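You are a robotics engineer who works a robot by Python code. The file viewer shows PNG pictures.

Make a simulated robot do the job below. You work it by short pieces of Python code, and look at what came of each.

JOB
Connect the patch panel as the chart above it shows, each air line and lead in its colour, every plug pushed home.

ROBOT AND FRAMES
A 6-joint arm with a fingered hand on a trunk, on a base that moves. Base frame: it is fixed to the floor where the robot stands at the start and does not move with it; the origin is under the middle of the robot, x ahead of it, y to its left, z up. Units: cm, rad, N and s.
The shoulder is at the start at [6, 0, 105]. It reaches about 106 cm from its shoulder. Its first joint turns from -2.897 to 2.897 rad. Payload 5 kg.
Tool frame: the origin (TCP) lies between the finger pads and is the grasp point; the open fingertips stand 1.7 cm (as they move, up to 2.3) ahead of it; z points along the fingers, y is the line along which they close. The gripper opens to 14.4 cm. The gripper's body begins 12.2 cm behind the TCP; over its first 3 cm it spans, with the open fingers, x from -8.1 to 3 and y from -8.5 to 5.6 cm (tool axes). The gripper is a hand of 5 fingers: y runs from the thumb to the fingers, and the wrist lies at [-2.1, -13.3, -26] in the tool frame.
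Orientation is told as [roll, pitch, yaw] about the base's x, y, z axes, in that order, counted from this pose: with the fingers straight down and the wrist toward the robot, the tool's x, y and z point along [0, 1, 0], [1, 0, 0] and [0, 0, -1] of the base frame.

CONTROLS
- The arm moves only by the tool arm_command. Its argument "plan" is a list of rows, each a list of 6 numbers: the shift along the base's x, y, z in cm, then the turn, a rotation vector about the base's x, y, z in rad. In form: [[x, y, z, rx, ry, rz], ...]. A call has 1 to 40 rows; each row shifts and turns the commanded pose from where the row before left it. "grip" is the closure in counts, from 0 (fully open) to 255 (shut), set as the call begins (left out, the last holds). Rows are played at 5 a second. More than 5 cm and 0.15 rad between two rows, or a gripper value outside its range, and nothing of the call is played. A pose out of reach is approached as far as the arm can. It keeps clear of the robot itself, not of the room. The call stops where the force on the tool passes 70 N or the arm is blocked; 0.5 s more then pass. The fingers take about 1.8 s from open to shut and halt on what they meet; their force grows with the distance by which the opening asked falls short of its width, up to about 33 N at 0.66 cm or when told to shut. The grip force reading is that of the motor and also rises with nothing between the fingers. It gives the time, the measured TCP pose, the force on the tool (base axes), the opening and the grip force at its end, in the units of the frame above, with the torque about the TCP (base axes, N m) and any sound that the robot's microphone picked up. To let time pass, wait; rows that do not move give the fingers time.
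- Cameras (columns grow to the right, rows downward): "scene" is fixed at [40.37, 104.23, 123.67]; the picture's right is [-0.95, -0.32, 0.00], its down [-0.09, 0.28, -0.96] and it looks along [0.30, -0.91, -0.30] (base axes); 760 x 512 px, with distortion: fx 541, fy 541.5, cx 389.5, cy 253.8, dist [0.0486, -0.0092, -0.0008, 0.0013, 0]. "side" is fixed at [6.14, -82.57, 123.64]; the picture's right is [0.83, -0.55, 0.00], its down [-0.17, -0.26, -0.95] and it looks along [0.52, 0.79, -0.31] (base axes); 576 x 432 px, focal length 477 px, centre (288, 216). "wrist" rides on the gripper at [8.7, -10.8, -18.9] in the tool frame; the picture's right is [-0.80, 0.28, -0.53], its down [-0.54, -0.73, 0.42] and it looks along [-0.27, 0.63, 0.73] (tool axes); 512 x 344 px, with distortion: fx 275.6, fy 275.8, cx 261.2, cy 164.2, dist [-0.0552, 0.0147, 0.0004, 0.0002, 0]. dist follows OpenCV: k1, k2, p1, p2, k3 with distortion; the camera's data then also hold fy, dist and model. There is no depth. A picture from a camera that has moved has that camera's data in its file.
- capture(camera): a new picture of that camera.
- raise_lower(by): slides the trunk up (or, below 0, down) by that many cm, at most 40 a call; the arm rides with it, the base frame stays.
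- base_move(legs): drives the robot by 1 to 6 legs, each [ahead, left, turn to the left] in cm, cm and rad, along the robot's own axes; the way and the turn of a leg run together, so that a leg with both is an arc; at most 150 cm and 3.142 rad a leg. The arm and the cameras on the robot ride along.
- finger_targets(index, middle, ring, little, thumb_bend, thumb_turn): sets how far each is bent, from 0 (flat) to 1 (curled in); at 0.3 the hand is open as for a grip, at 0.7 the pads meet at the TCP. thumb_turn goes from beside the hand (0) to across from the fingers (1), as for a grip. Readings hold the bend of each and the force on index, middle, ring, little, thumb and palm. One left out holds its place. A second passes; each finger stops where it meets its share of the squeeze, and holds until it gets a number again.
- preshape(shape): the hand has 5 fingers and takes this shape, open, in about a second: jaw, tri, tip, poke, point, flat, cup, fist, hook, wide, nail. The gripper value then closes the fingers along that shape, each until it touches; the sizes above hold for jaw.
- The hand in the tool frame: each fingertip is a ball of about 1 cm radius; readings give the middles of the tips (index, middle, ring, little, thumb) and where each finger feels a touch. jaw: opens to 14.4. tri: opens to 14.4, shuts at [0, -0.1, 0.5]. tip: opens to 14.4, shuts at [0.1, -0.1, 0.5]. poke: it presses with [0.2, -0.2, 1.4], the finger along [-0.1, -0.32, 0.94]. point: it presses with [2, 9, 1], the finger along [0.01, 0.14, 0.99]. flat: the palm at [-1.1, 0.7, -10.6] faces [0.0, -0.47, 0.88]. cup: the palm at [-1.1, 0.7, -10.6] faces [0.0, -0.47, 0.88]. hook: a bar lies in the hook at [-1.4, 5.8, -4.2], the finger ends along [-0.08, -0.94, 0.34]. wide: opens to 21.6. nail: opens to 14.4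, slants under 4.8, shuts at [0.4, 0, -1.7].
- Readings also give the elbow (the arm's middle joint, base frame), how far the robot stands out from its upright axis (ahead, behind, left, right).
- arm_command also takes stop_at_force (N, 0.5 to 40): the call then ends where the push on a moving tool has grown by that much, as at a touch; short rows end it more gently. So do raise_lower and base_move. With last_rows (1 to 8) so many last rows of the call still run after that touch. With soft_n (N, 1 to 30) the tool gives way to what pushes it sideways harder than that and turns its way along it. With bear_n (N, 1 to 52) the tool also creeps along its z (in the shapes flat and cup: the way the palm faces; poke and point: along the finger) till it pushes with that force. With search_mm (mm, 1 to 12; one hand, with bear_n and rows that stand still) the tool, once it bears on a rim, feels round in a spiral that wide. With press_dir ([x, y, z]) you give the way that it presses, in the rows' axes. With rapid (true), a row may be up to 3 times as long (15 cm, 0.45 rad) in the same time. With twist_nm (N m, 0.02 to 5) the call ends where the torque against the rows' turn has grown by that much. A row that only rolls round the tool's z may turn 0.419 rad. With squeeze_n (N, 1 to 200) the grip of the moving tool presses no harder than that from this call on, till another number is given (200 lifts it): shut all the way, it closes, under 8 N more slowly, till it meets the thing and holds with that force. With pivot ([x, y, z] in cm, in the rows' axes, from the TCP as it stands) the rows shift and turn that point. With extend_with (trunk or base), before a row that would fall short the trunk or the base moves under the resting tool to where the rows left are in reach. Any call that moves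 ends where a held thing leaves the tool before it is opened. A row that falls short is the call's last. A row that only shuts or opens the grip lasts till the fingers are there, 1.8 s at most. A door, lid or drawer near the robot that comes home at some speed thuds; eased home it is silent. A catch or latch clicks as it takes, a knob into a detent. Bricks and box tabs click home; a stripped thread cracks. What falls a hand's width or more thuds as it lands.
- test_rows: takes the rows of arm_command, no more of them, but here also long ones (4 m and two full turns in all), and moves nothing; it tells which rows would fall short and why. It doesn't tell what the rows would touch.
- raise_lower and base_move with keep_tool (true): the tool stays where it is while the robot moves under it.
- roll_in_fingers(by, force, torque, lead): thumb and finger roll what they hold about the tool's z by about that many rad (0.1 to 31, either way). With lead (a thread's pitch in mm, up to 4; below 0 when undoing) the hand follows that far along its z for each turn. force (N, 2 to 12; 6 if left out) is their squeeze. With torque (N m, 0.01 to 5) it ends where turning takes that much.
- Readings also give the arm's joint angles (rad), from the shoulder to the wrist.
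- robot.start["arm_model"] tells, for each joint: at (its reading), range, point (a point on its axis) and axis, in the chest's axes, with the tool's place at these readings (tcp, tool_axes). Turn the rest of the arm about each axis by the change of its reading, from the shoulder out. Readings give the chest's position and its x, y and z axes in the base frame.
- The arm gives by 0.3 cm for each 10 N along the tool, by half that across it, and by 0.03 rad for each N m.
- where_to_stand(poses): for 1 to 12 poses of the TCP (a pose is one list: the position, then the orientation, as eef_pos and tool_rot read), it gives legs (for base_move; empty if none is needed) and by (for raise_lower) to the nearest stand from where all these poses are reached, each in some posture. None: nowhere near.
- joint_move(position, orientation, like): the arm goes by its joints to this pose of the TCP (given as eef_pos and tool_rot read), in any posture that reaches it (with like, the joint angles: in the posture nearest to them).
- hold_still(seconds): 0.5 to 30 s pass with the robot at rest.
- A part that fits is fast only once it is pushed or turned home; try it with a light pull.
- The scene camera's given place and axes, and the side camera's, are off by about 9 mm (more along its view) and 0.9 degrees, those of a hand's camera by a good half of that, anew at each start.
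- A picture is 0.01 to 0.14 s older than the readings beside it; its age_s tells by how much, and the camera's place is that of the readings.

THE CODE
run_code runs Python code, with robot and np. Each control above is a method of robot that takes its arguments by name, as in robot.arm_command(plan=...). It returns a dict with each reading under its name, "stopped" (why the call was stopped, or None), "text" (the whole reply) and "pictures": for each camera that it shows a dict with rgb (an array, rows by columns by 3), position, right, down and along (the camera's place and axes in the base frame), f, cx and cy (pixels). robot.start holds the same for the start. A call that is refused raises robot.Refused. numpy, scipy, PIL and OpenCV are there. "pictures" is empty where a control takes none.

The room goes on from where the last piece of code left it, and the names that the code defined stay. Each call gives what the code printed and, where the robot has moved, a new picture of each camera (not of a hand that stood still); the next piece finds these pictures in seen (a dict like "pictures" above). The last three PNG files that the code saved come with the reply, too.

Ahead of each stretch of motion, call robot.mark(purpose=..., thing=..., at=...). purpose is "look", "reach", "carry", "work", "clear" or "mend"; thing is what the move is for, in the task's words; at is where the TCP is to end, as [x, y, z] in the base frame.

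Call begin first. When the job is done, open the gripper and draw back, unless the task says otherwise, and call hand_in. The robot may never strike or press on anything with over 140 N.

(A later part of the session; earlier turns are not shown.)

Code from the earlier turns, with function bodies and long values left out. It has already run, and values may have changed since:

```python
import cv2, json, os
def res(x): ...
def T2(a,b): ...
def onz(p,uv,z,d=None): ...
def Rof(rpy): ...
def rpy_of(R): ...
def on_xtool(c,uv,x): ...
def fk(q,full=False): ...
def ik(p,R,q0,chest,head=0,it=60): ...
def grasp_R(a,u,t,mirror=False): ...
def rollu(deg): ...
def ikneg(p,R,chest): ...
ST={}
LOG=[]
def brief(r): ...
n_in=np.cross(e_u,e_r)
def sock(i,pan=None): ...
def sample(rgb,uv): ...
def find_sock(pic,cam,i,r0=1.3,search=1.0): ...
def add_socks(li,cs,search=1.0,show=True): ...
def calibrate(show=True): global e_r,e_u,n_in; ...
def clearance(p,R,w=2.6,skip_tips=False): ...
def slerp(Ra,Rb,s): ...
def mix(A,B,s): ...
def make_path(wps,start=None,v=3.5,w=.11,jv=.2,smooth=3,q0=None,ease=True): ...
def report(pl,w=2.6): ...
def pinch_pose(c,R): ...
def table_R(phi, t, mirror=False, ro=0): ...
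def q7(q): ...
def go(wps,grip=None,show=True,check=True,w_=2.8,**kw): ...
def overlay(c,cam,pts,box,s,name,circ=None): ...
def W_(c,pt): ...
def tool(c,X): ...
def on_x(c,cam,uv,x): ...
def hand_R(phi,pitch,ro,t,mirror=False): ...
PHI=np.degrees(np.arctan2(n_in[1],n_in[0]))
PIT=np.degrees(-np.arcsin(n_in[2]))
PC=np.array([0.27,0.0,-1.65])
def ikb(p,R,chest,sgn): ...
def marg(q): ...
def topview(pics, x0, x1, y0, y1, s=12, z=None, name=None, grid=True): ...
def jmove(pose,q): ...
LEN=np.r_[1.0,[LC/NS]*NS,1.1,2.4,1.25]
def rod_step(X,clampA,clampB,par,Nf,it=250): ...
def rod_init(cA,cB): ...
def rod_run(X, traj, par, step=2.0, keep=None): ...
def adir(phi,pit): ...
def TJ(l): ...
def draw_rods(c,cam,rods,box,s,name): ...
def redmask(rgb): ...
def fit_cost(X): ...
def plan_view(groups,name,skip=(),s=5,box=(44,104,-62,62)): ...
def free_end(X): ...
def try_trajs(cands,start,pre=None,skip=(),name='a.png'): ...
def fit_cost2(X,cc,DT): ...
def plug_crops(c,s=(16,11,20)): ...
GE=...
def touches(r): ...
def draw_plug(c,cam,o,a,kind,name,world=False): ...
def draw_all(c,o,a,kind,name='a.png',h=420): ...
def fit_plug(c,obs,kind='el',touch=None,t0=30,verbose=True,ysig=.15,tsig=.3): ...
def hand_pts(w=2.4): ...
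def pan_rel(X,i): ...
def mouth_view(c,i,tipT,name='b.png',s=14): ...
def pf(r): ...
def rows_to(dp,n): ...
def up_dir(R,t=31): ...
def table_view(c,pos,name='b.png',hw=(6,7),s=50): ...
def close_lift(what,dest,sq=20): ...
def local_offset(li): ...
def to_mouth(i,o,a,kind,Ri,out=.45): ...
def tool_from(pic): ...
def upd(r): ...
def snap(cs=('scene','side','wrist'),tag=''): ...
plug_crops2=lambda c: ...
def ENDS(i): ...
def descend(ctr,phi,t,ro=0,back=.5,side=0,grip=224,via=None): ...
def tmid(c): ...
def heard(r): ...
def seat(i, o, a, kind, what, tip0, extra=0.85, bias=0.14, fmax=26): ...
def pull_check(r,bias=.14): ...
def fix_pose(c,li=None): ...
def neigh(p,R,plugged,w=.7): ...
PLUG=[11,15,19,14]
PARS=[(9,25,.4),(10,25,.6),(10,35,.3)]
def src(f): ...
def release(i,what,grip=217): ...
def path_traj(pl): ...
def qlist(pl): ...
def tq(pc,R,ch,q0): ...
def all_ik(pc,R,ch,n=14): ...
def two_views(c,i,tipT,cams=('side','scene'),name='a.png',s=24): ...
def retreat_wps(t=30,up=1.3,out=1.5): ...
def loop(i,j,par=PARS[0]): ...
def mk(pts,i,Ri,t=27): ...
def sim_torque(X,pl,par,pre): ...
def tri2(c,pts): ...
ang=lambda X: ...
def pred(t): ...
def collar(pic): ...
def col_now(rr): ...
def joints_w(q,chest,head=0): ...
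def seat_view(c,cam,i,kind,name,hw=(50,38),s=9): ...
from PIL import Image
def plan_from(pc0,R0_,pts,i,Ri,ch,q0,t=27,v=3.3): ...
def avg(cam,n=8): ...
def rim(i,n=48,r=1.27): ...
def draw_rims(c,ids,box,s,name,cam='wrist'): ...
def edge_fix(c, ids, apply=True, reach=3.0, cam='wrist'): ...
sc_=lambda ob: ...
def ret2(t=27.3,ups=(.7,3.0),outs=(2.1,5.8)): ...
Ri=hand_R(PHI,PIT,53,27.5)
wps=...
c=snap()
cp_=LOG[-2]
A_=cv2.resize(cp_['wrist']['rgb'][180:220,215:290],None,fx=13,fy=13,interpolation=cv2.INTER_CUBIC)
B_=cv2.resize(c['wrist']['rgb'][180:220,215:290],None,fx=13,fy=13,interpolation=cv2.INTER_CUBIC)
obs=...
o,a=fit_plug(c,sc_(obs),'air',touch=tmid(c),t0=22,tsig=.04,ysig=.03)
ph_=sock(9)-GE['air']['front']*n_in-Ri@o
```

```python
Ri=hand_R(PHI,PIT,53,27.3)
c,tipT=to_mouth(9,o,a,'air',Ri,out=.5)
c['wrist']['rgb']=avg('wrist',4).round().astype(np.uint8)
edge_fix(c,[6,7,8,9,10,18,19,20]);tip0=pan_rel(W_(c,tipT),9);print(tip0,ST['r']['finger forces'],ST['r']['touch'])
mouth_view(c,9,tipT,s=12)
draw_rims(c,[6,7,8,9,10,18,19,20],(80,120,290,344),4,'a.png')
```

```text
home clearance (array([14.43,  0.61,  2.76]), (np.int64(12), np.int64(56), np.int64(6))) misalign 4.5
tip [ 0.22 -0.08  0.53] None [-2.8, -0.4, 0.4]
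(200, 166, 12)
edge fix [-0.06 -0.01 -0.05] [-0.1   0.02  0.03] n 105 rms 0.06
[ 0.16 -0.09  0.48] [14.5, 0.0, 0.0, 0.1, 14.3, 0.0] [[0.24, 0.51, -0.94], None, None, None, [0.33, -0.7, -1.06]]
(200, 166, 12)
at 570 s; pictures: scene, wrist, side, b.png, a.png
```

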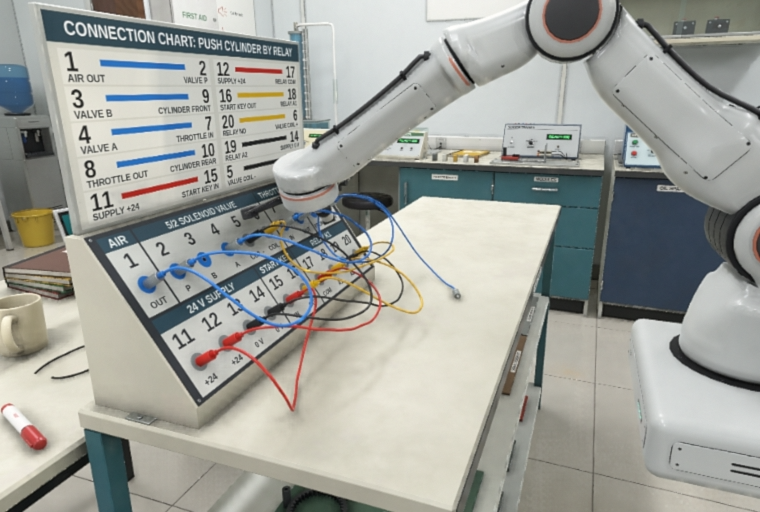

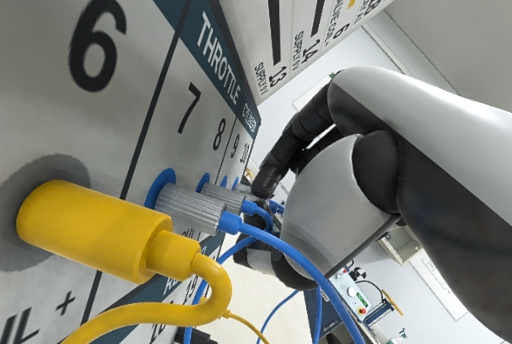

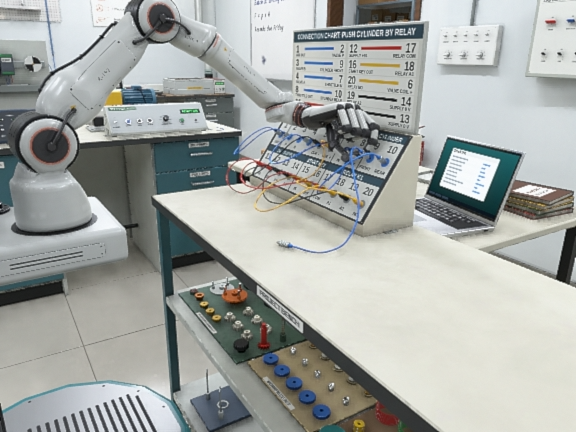

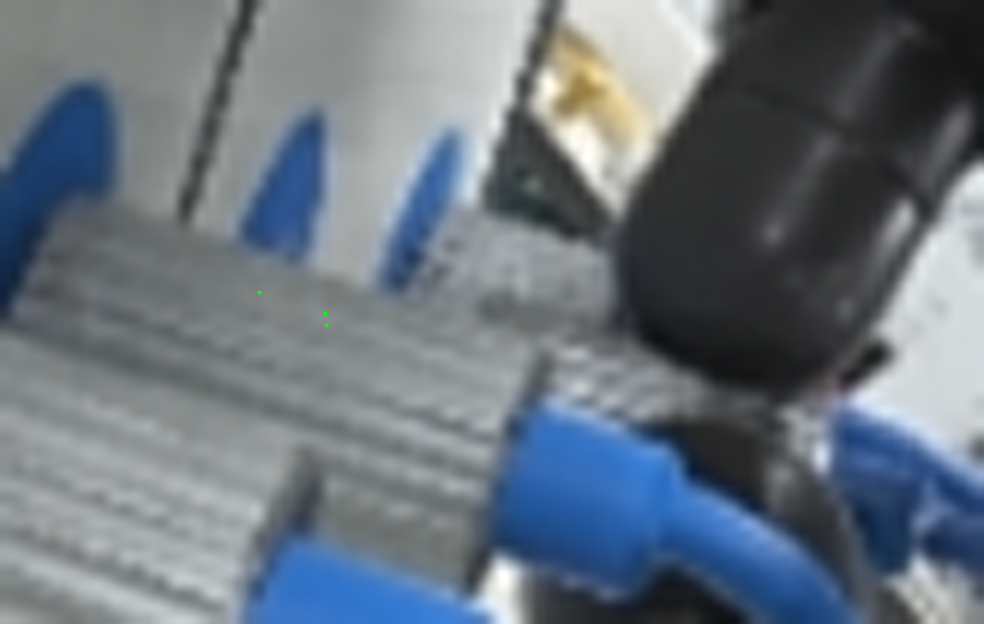

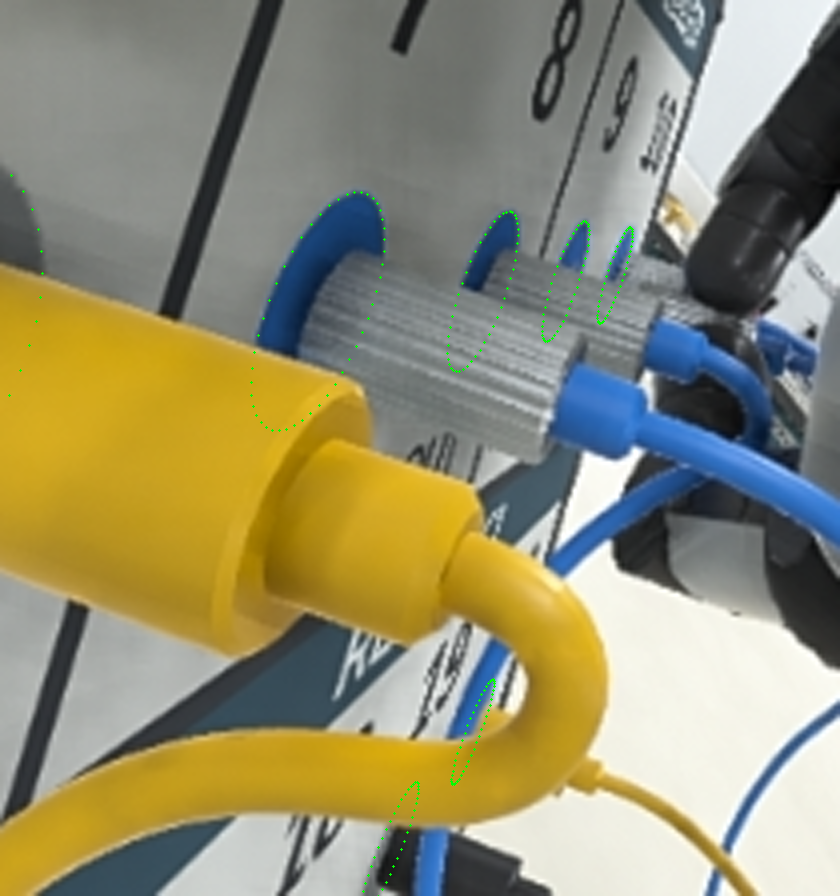

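```python
ok,r=seat(9,o,a,'air',"blue air line",[.12,-.08,.49],extra=.75)
print(ok,r['finger forces'],r.get('touch'))
if ok:r=pull_check(r)
c=snap();plug_crops(c)
```

```text
entered: tip [ 0.16  0.1  -0.27] F [ 0.87 -1.79  6.91] None
t 574.2 p [89.55, 7.05, 98.96] rot [-0.372, -0.724, -0.95] F [-12.9, -2.4, 11.5] w 0.19 ff [34.8, 0.1, 0.0, 0.0, 31.1, 0.0] stop None
   > mean force: [-13.3, -3.18, 12.06]
   > touch: [[0.28, 0.63, -0.84], -, -, -, [0.0, -0.55, -1.14]]
   > joints allow a turn about the tool's z of: [1.047, -1.222]
   > heard: snap
centre [ 0.14 -0.03  0.99] F [ 3.51  2.29 17.74]
True [34.8, 0.1, 0.0, 0.0, 31.1, 0.0] [[0.28, 0.63, -0.84], None, None, None, [0.0, -0.55, -1.14]]
pull [2.79 1.93 0.82] []
{'scene': (286, 186, 16), 'wrist': (204, 164, 11), 'side': (347, 139, 20)}
at 575 s; pictures: scene, wrist, side, a.png, b.png, c.png
```

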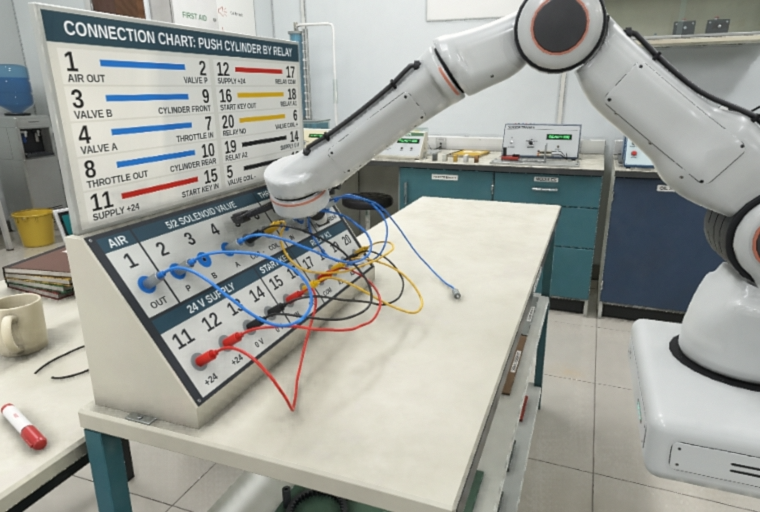

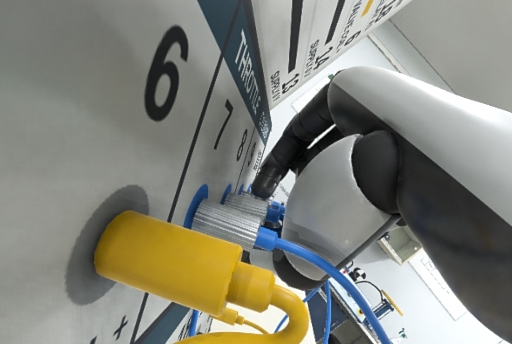

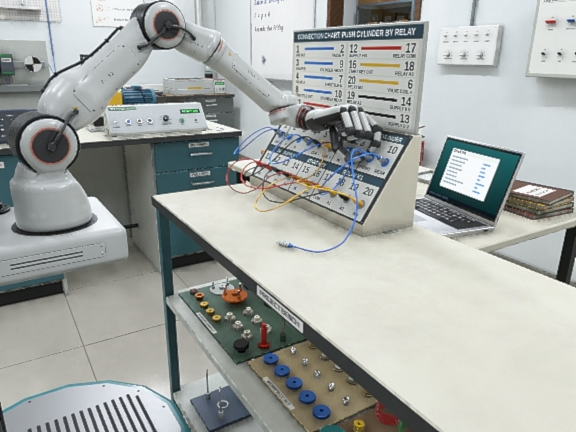

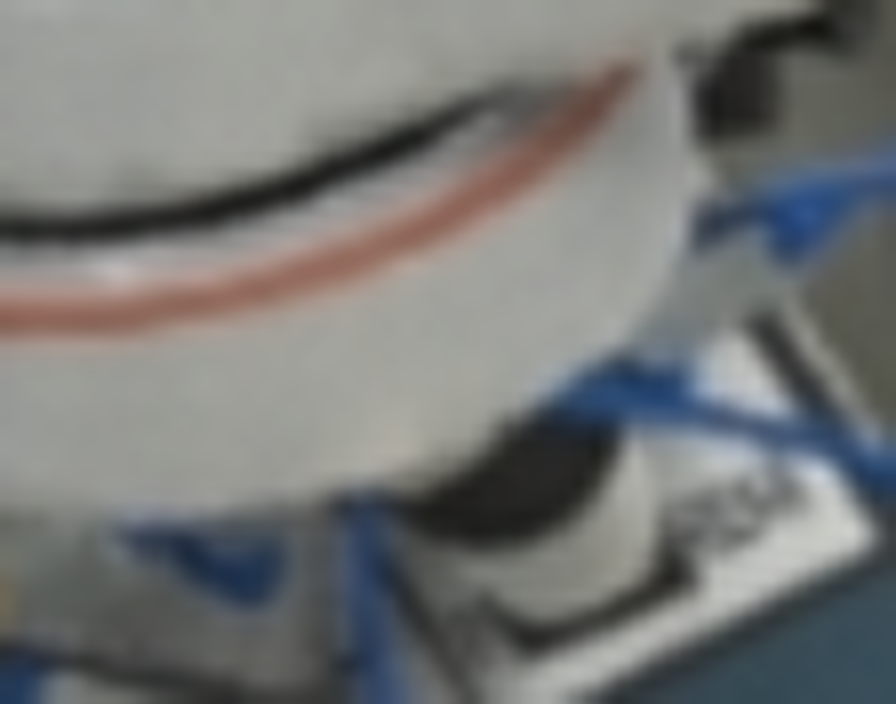

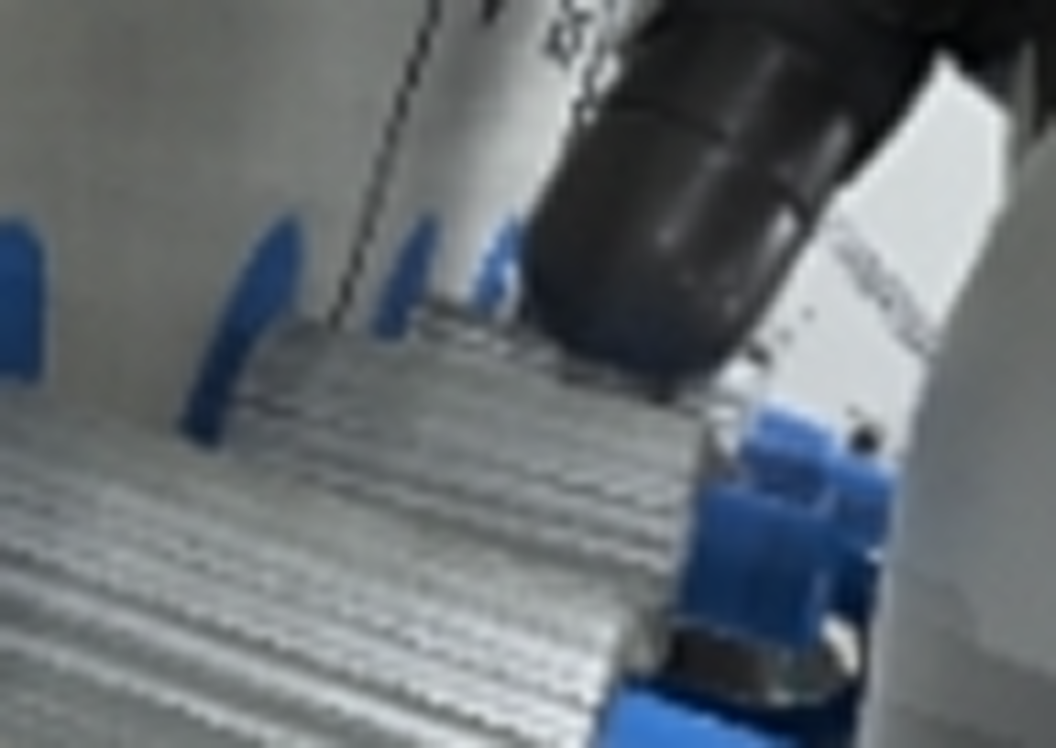

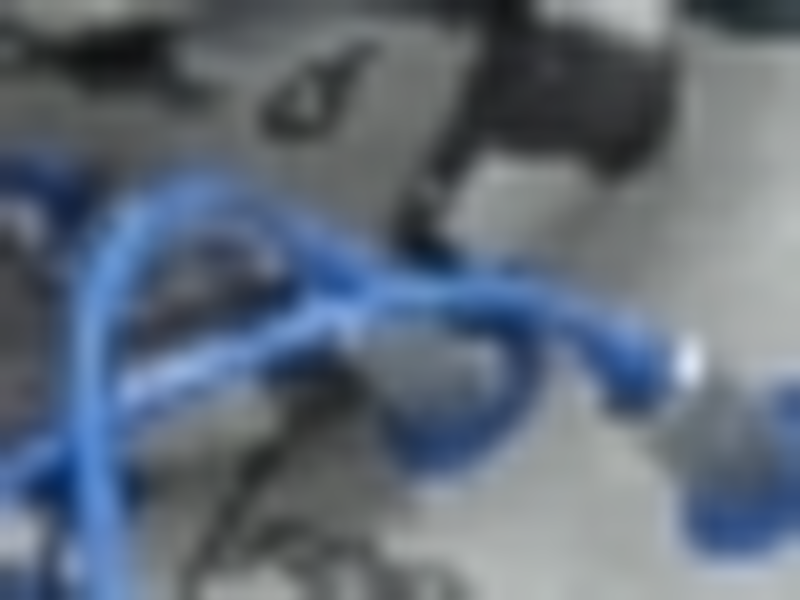

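```python
PLUG.append(9)
topview([(c['scene'],'scene'),(c['side'],'side')],54,72,-8,14,s=36,z=82.7,name='a.png')
tgt=np.array([61.5,2.5,83.32]);Rg=table_R(118,26.5,ro=-2)
mid=[((77,10,109),(18,35,18,28)),((68,8,106),(55,33,-12,30)),((63,4.5,98),(98,16,-9,28))]
wps=ret2()+[pinch_pose(p_,hand_R(*h)) for p_,h in mid]+[pinch_pose(tgt+[0,0,6],Rg),pinch_pose(tgt+[0,0,1.6],Rg)]
report(make_path(wps,w=.115),2)
```

```text
rows 25 ikerr 0.0001 clear(table,panel,chart) [1.85 0.43 2.41] 
 qmin [-0.12  0.01  1.45 -2.02  0.85 -2.  ] qmax [0.84 0.74 1.95 0.37 1.56 1.44] end [ 0.84  0.66  1.66  0.35  1.43 -2.  ]
at 575 s; pictures: a.png
```

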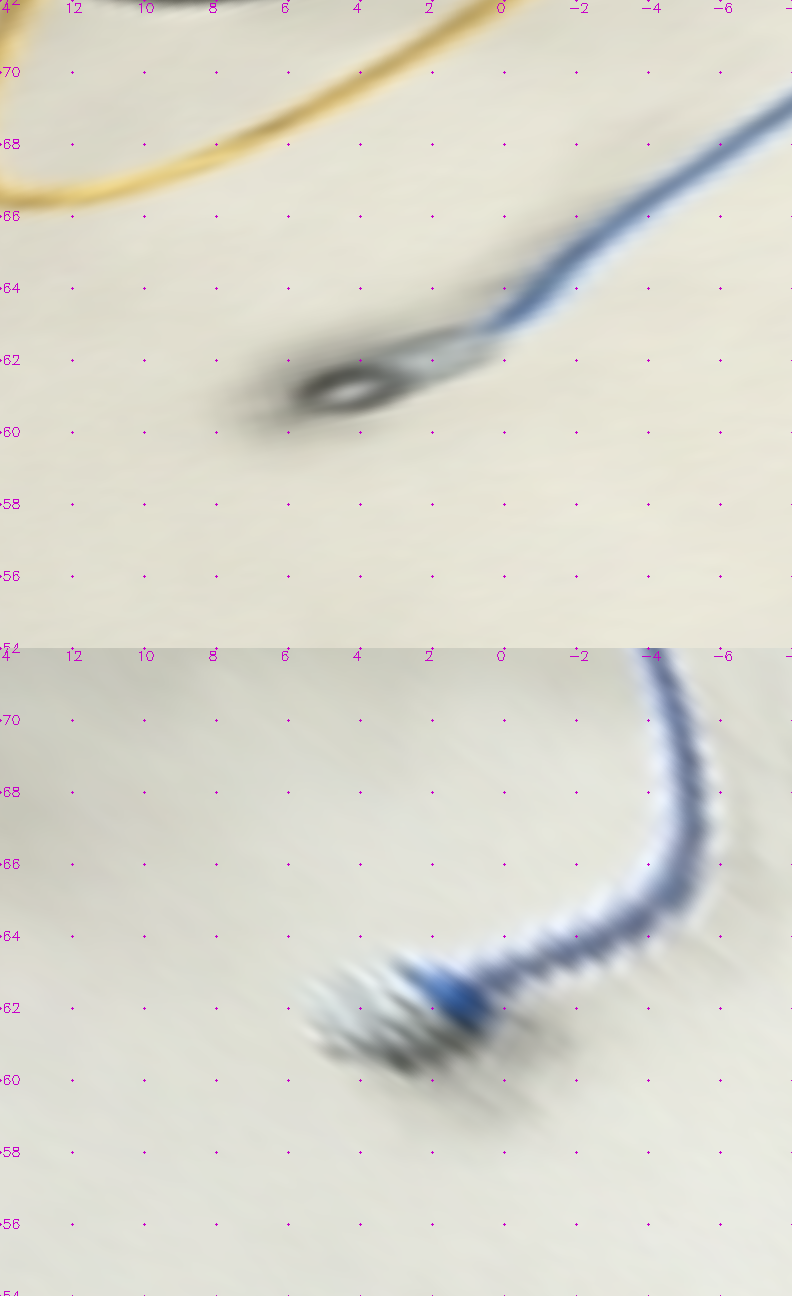

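```python
tgt=np.array([61.9,2.4,83.32]);Rg=table_R(113,26.5,ro=-2)
release(9,"blue air line plug in socket 9",221)
robot.mark(purpose="reach",thing="blue air line, free plug",at=[float(x) for x in pinch_pose(tgt,Rg)[0]])
mid=[((77,10,109),(18,35,18,28)),((68,8,106),(53,33,-10,30)),((63,4.3,98),(95,16,-8,28))]
wps=ret2()+[pinch_pose(p_,hand_R(*h)) for p_,h in mid]+[pinch_pose(tgt+[0,0,6],Rg),pinch_pose(tgt+[0,0,1.6],Rg)]
r=go(wps,w=.115,w_=2)
c=snap();table_view(c,tgt)
Image.fromarray(cv2.resize(c['side']['rgb'][90:290,220:440],None,fx=5,fy=5,interpolation=cv2.INTER_CUBIC)).save('a.png')
Image.fromarray(cv2.resize(c['scene']['rgb'][170:350,190:480],None,fx=5,fy=5,interpolation=cv2.INTER_CUBIC)).save('c.png')
```

```text
open 2.01 [0.1, 0.1, 0.1, 0.0, 0.1, 0.1] [1.0, -0.1, -0.2]
rows 25 ikerr 0.0001 clear(table,panel,chart) [1.85 0.31 2.52] 
 qmin [-0.12 -0.01  1.45 -2.03  0.81 -1.95] qmax [0.85 0.74 1.98 0.42 1.57 1.44] end [ 0.85  0.64  1.7   0.42  1.37 -1.95]
test: every row is in reach
fingertips at the last pose, as now bent (base frame): [[63.6, 3.4, 84.9], [62.9, -0.9, 88.8], [63.5, -3.5, 88.9], [64.1, -5.3, 88.9], [59.9, 1.7, 85.2]]
t 582.7 p [61.59, 3.04, 83.36] rot [0.466, 0.042, 0.41] F [-0.1, 0.0, 0.5] w 1.98 ff [0.0, 0.0, 0.0, 0.0, 0.1, 0.1] stop None
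   > joints allow a turn about the tool's z of: [3.665, -0.873]
   miss [-0.06  0.15  0.02] [0.16 0.32 0.46] q [ 0.84  0.64  1.7   0.41  1.38 -1.94]
at 583 s; pictures: scene, wrist, side, b.png, a.png, c.png
```

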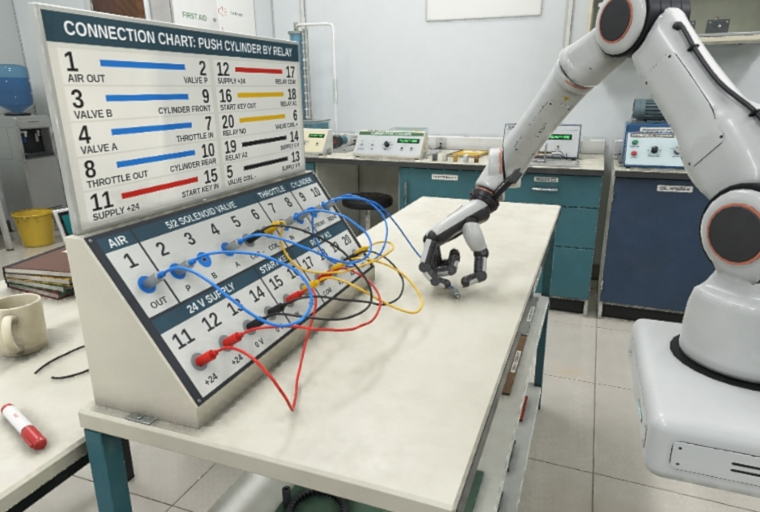

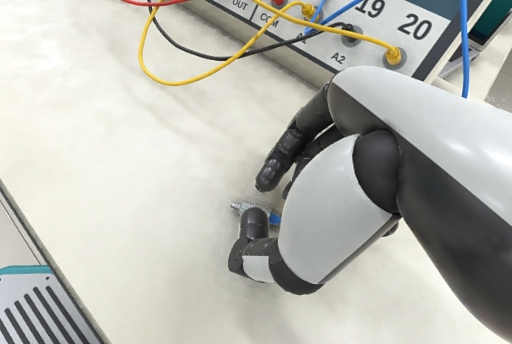

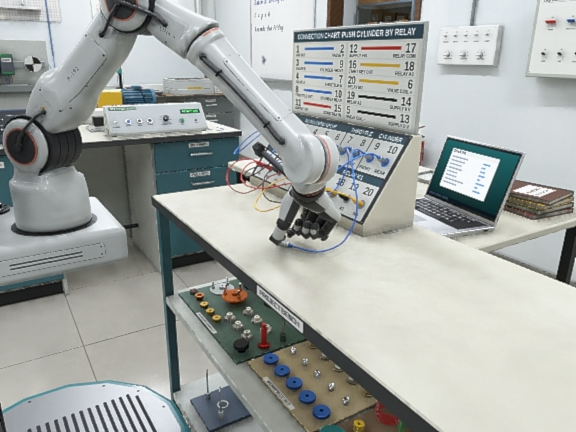

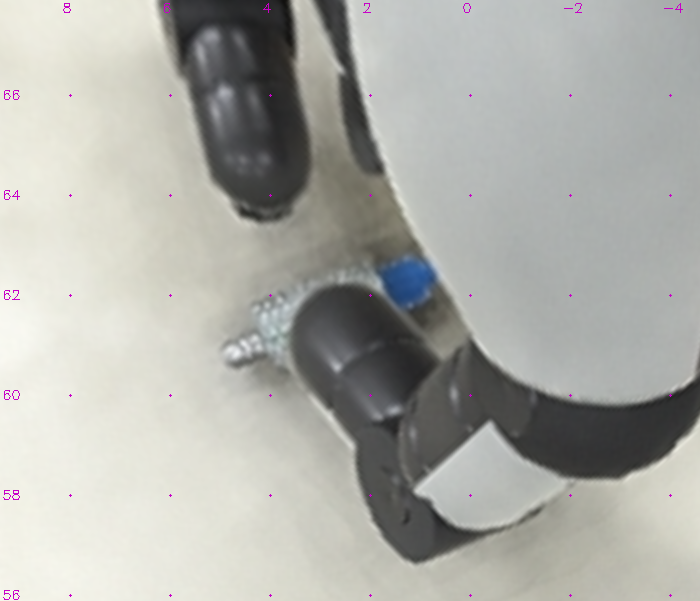

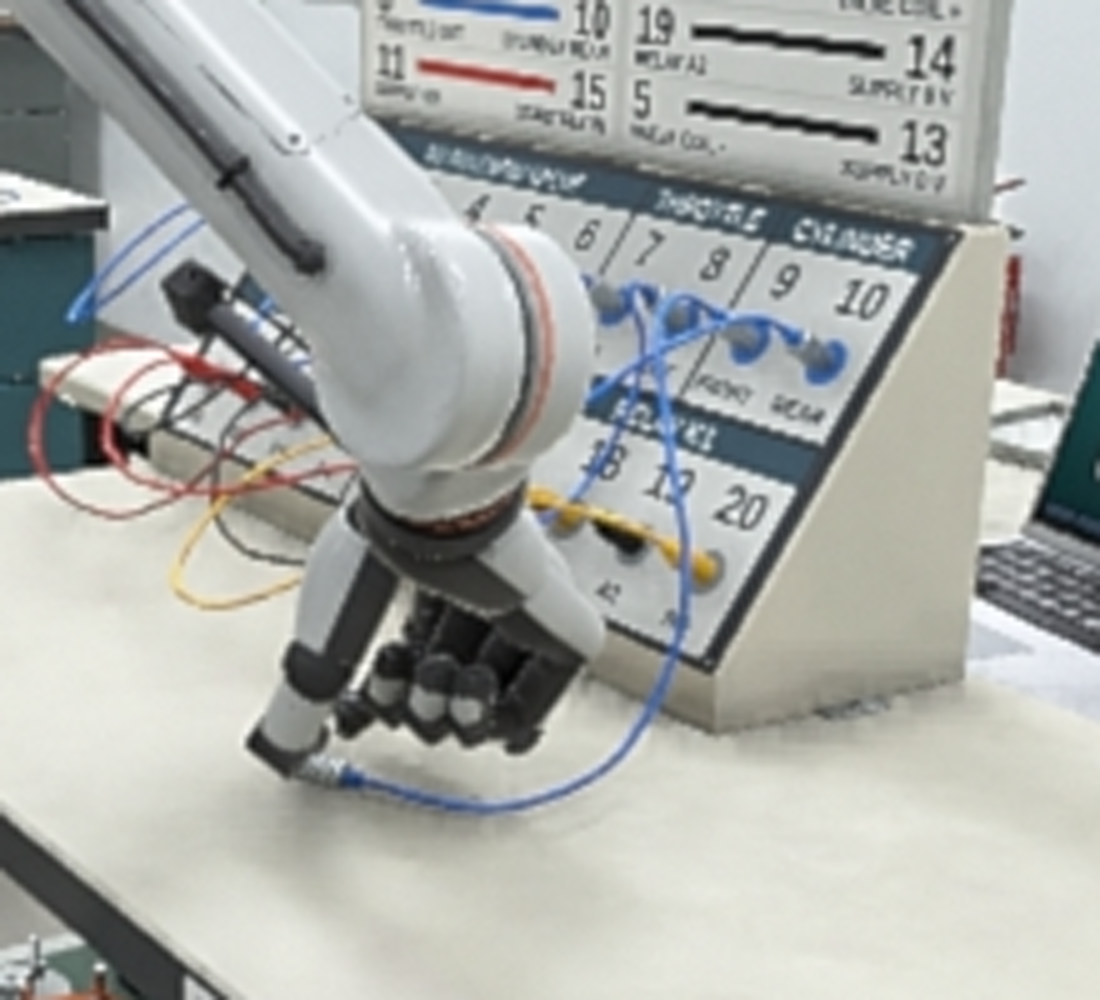

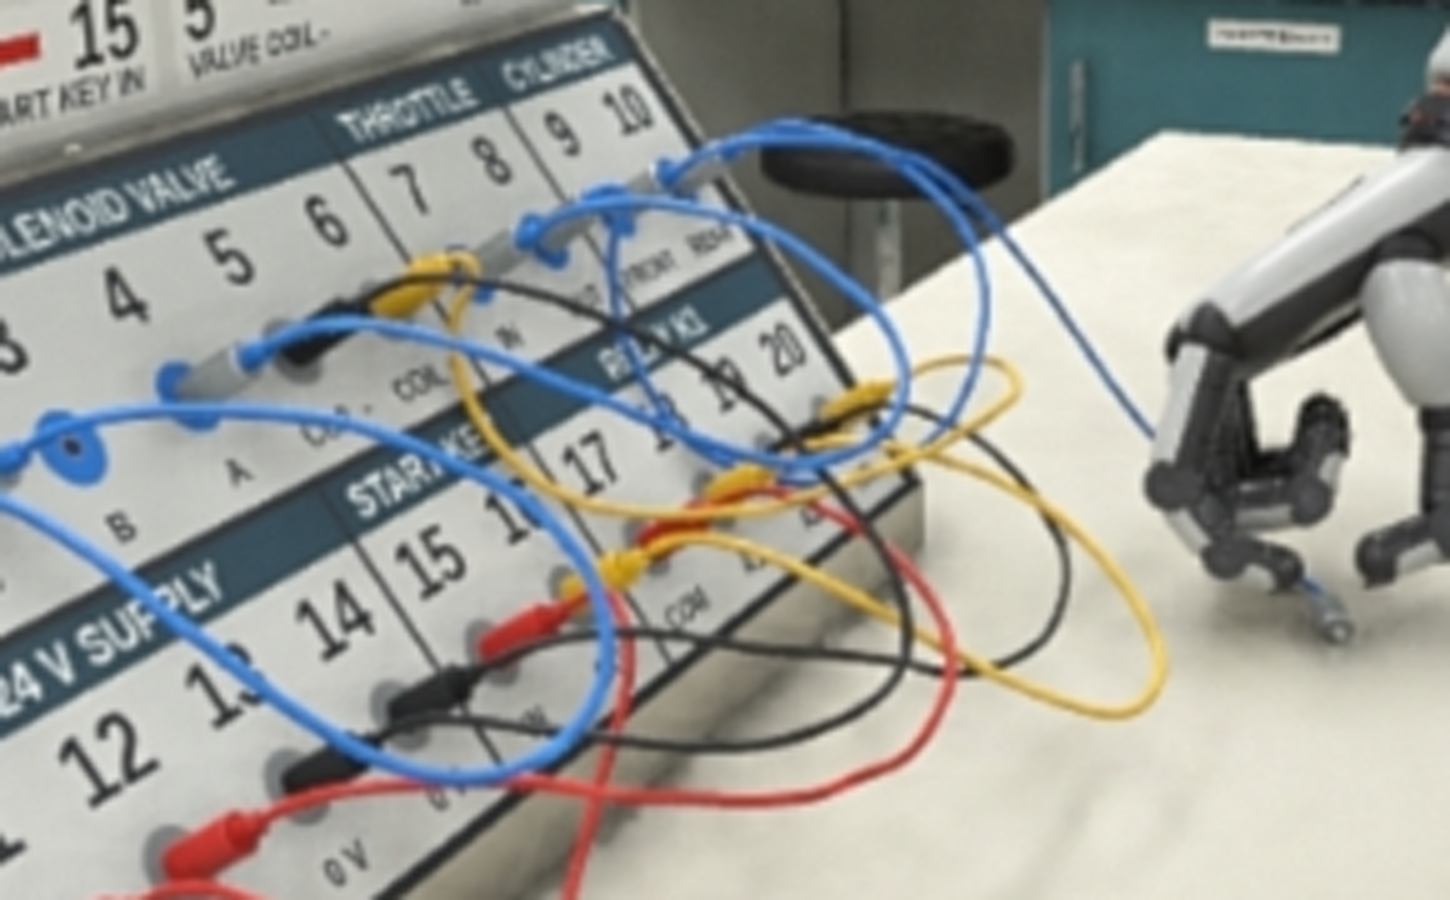

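```python
r=descend([61.59,2.86],112,26.5,ro=-2,back=.66,grip=None)
if W_(ST,PC)[2]<83.38 and not r['stopped']:
    print(close_lift("blue air line to socket 3",sock(3)))
c=snap();plug_crops(c)
Ri=hand_R(PHI,PIT,53,27.3)
def sim_second(pl,j,par):
    B=sock(j)-1.35*n_in;cB=np.array([B-2.15*n_in,B-1.15*n_in,B-1.15*n_in+LEN[-2]*n_in,B-1.15*n_in+(LEN[-2]+LEN[-1])*n_in])
    tj=TJ(path_traj(pl));n=len(LEN)+1;c0,a0=tj[0];cA=np.array([c0-1.15*a0,c0-2.15*a0])
    s=np.linspace(0,1,n-4)[:,None];X=np.vstack([cA[0],cA[1]*(1-s)+cB[0]*s+np.sin(np.pi*s)*np.array([0,-9,-2.]),cB[1:]]);X[:,2]=np.maximum(X[:,2],82.3);out=[]
    for k,(c_,a_) in enumerate([tj[0]]*2+tj):
        X,_=rod_step(X,np.array([c_-1.15*a_,c_-2.15*a_]),cB,par,np.zeros(n),it=300);out.append(X.copy())
    return out[2:]
L47=loop(4,7);print(L47[2:-3:2])
pts=[((61.5,3,91),(108,4,-3)),((58,8,103),(88,20,-8)),((60,21,114),(55,35,-2)),((71,35,115),(20,36,24)),((82,40.5,109),(1,33,50))]
wps=mk(pts,3,Ri,t=27.5);pl=make_path(wps,v=3.3);report(pl,1)
Xs=sim_second(pl,9,PARS[0])
for X in Xs[::2]:
    d=np.linalg.norm(X[:,None,:2]-L47[None,:,:2],axis=2);i_,j_=np.unravel_index(d.argmin(),d.shape)
    print(X[0],'low',X[X[:,2].argmin()],'gap xy %.1f dz %.1f'%(d.min(),X[i_,2]-L47[j_,2]),'chord %.1f'%np.linalg.norm(X[1]-X[-4]))
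```

```text
down [-0.11 -0.09  0.13] [0.0, -0.3, -0.7] [0.1, 0.1, 0.0, 0.0, 0.0, 0.0] None
bear [62.01  2.08 83.17] [1.0, 0.2, 2.2] [1.6, 0.0, 0.0, 0.0, 0.0, 0.0] [[-0.39, 2.17, -0.82], None, None, None, None]
shut 0.87 [5.3, 0.0, 0.1, 0.0, 5.2, 0.0] [[0.04, 0.9, -1.27], None, None, None, [0.27, -0.84, -1.43]] [61.99  2.08 83.13]
lift 0.72 [6.2, 0.1, 0.0, 0.1, 6.5, 0.0] [[0.34, 0.53, -1.27], None, None, None, [0.36, -0.69, -1.35]] None
True
{'scene': (429, 261, 16), 'wrist': (204, 164, 11), 'side': (263, 220, 20)}
[[ 86.73  35.95 101.34]
 [ 82.55  35.98 100.09]
 [ 79.31  35.35  97.17]
 [ 76.9   33.47  94.02]
 [ 75.42  29.98  91.86]
 [ 75.31  25.64  91.86]
 [ 76.62  22.08  94.02]
 [ 78.93  20.08  97.17]
 [ 82.13  19.29 100.09]
 [ 86.31  19.12 101.34]]
rows 27 ikerr 0.0000 clear(table,panel,chart) [2.03 4.02 5.53] 
 qmin [-0.59 -0.38  0.95 -2.07  0.88 -1.94] qmax [0.86 1.   2.18 0.44 2.16 1.09] end [-0.57  1.    0.95 -2.07  2.16  0.94]
[61.84  1.4  84.57] low [70.48 -5.34 82.21] gap xy 11.2 dz 0.0 chord 31.4
[61.44  2.37 89.78] low [72.7  -3.31 83.91] gap xy 11.2 dz 0.0 chord 29.2
[59.89  4.48 95.95] low [70.58 -2.38 87.85] gap xy 11.2 dz 0.0 chord 28.8
[ 58.63   7.2  101.17] low [69.12 -0.79 91.81] gap xy 11.2 dz 0.0 chord 29.5
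[ 58.34   9.99 104.71] low [69.17  1.21 94.48] gap xy 11.2 dz 0.0 chord 30.2
[ 58.46  12.68 107.38] low [70.04  3.16 96.52] gap xy 11.2 dz 0.0 chord 31.0
[ 58.89  15.59 109.78] low [91.93  7.82 97.97] gap xy 11.2 dz 0.0 chord 31.8
[ 60.02  19.27 112.09] low [91.93  7.82 97.97] gap xy 11.2 dz 0.0 chord 32.7
[ 62.78  24.57 114.05] low [91.93  7.82 97.97] gap xy 11.1 dz 1.9 chord 33.5
[ 66.76  29.89 114.55] low [91.93  7.82 97.97] gap xy 8.7 dz 22.7 chord 34.0
[ 71.47  34.55 113.79] low [91.93  7.82 97.97] gap xy 5.3 dz 21.1 chord 34.4
[ 76.73  37.87 111.44] low [91.93  7.82 97.97] gap xy 3.5 dz 15.9 chord 34.1
[ 81.82  40.03 107.73] low [91.93  7.82 97.97] gap xy 1.2 dz 9.9 chord 33.7
[ 86.   41.  102.7] low [91.93  7.82 97.97] gap xy 0.2 dz 4.5 chord 33.3
at 588 s; pictures: scene, wrist, side, a.png, b.png, c.png
```

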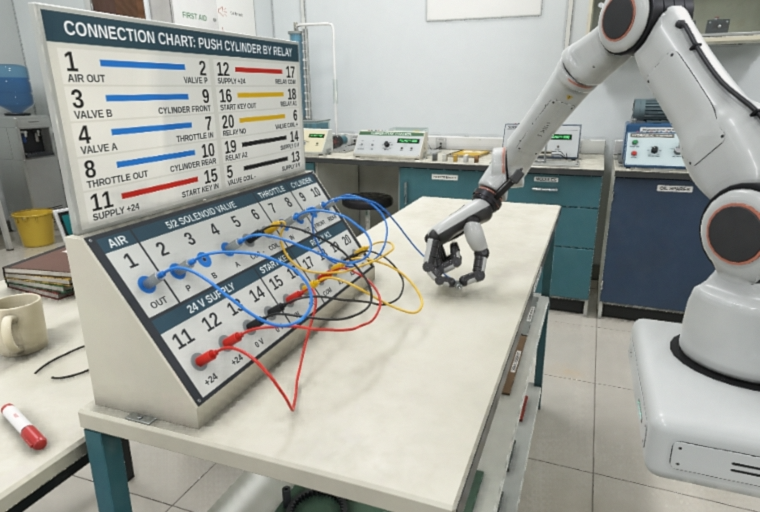

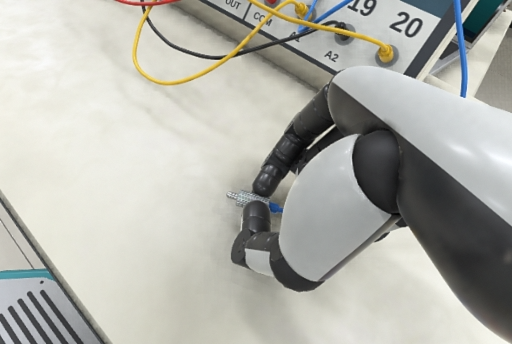

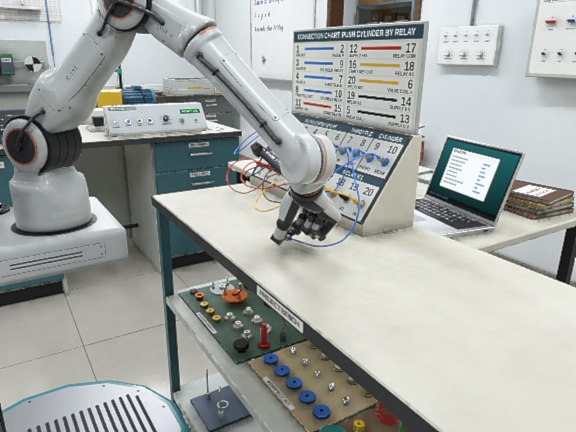

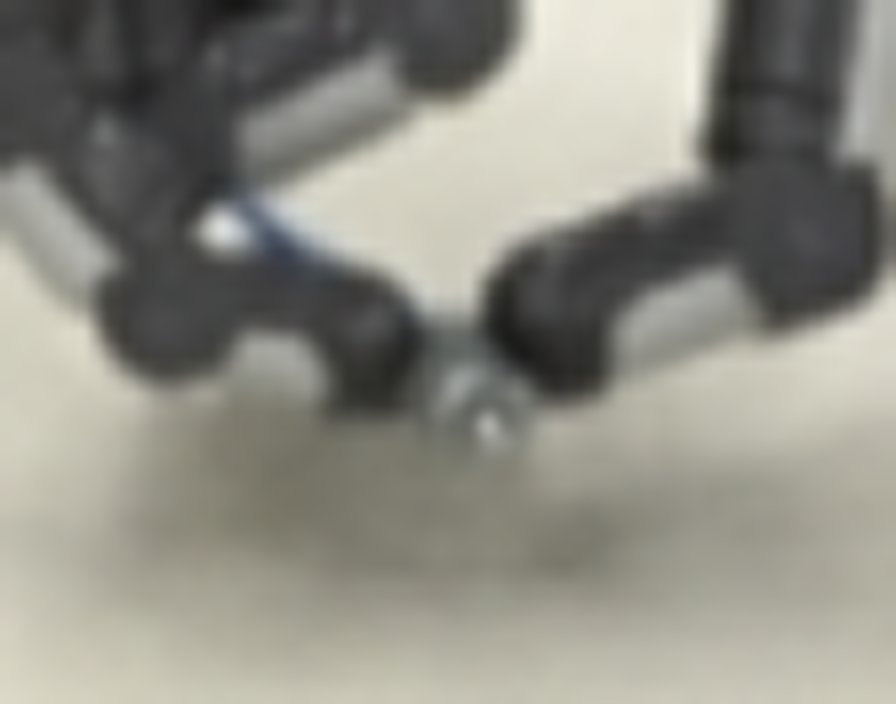

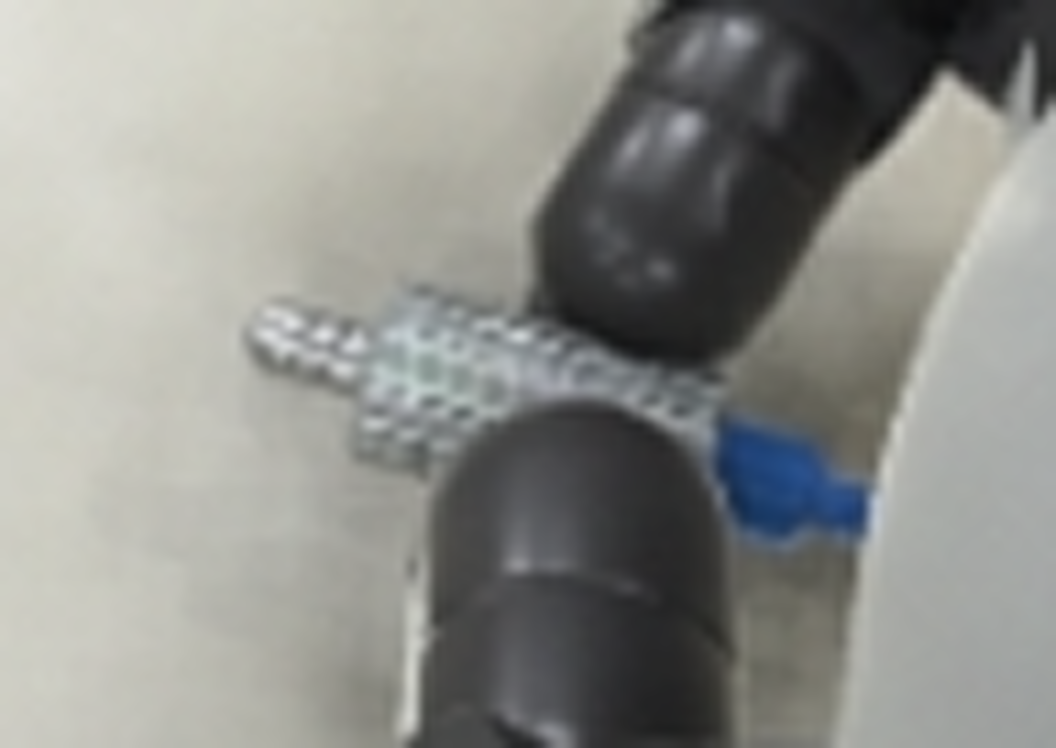

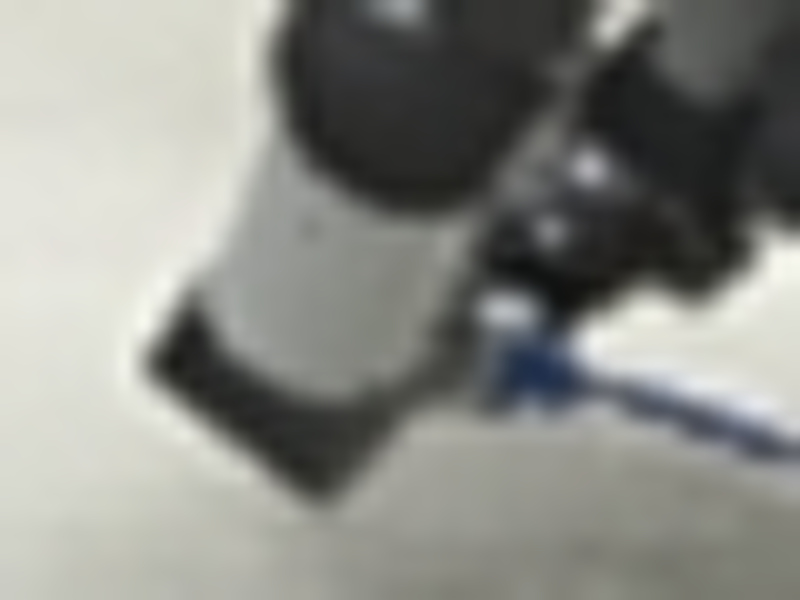

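```python
pts=[((61.5,3,91),(108,4,-3)),((59,8.5,103),(88,20,-8)),((61.5,21,112),(55,35,-2)),((71.5,35,113),(20,36,24)),((82,40.5,108.7),(1,33,50))]
r=go(mk(pts,3,Ri,t=27.5),v=3.3,w_=1)
c=snap();c['wrist']['rgb']=avg('wrist',6).round().astype(np.uint8)
edge_fix(c,[1,2,3,4,5,12,13,14,15]);plug_crops(c);print(c['touch'])
```

```text
rows 27 ikerr 0.0000 clear(table,panel,chart) [2.03 4.02 5.53] 
 qmin [-0.59 -0.34  0.95 -2.07  0.85 -1.94] qmax [0.86 1.   2.17 0.44 2.16 1.12] end [-0.57  1.    0.95 -2.07  2.16  0.94]
test: every row is in reach
fingertips at the last pose, as now bent (base frame): [[88.4, 40.9, 102.3], [85.8, 46.1, 106.4], [83.5, 46.2, 107.6], [81.9, 46.2, 108.4], [87.1, 42.7, 100.6]]
t 594.6 p [87.44, 40.24, 100.44] rot [-0.387, -0.707, -0.941] F [0.7, 0.1, 1.1] w 0.37 ff [9.3, 0.1, 0.1, 0.0, 9.5, 0.1] stop None
   > touch: [[0.33, 0.52, -1.15], -, -, -, [0.24, -0.62, -1.17]]
   > joints allow a turn about the tool's z of: [0.349, -2.618]
   miss [ 0.13  0.08 -0.08] [0.08 0.08 0.21] q [-0.57  0.99  0.96 -2.06  2.15  0.95]
edge fix [-0.04 -0.04  0.06] [0.01 0.07 0.02] n 206 rms 0.02
{'scene': (195, 224, 16), 'wrist': (204, 164, 11), 'side': (269, 117, 20)}
[[0.33, 0.52, -1.15], None, None, None, [0.24, -0.62, -1.17]]
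at 595 s; pictures: scene, wrist, side, a.png, b.png, c.png
```

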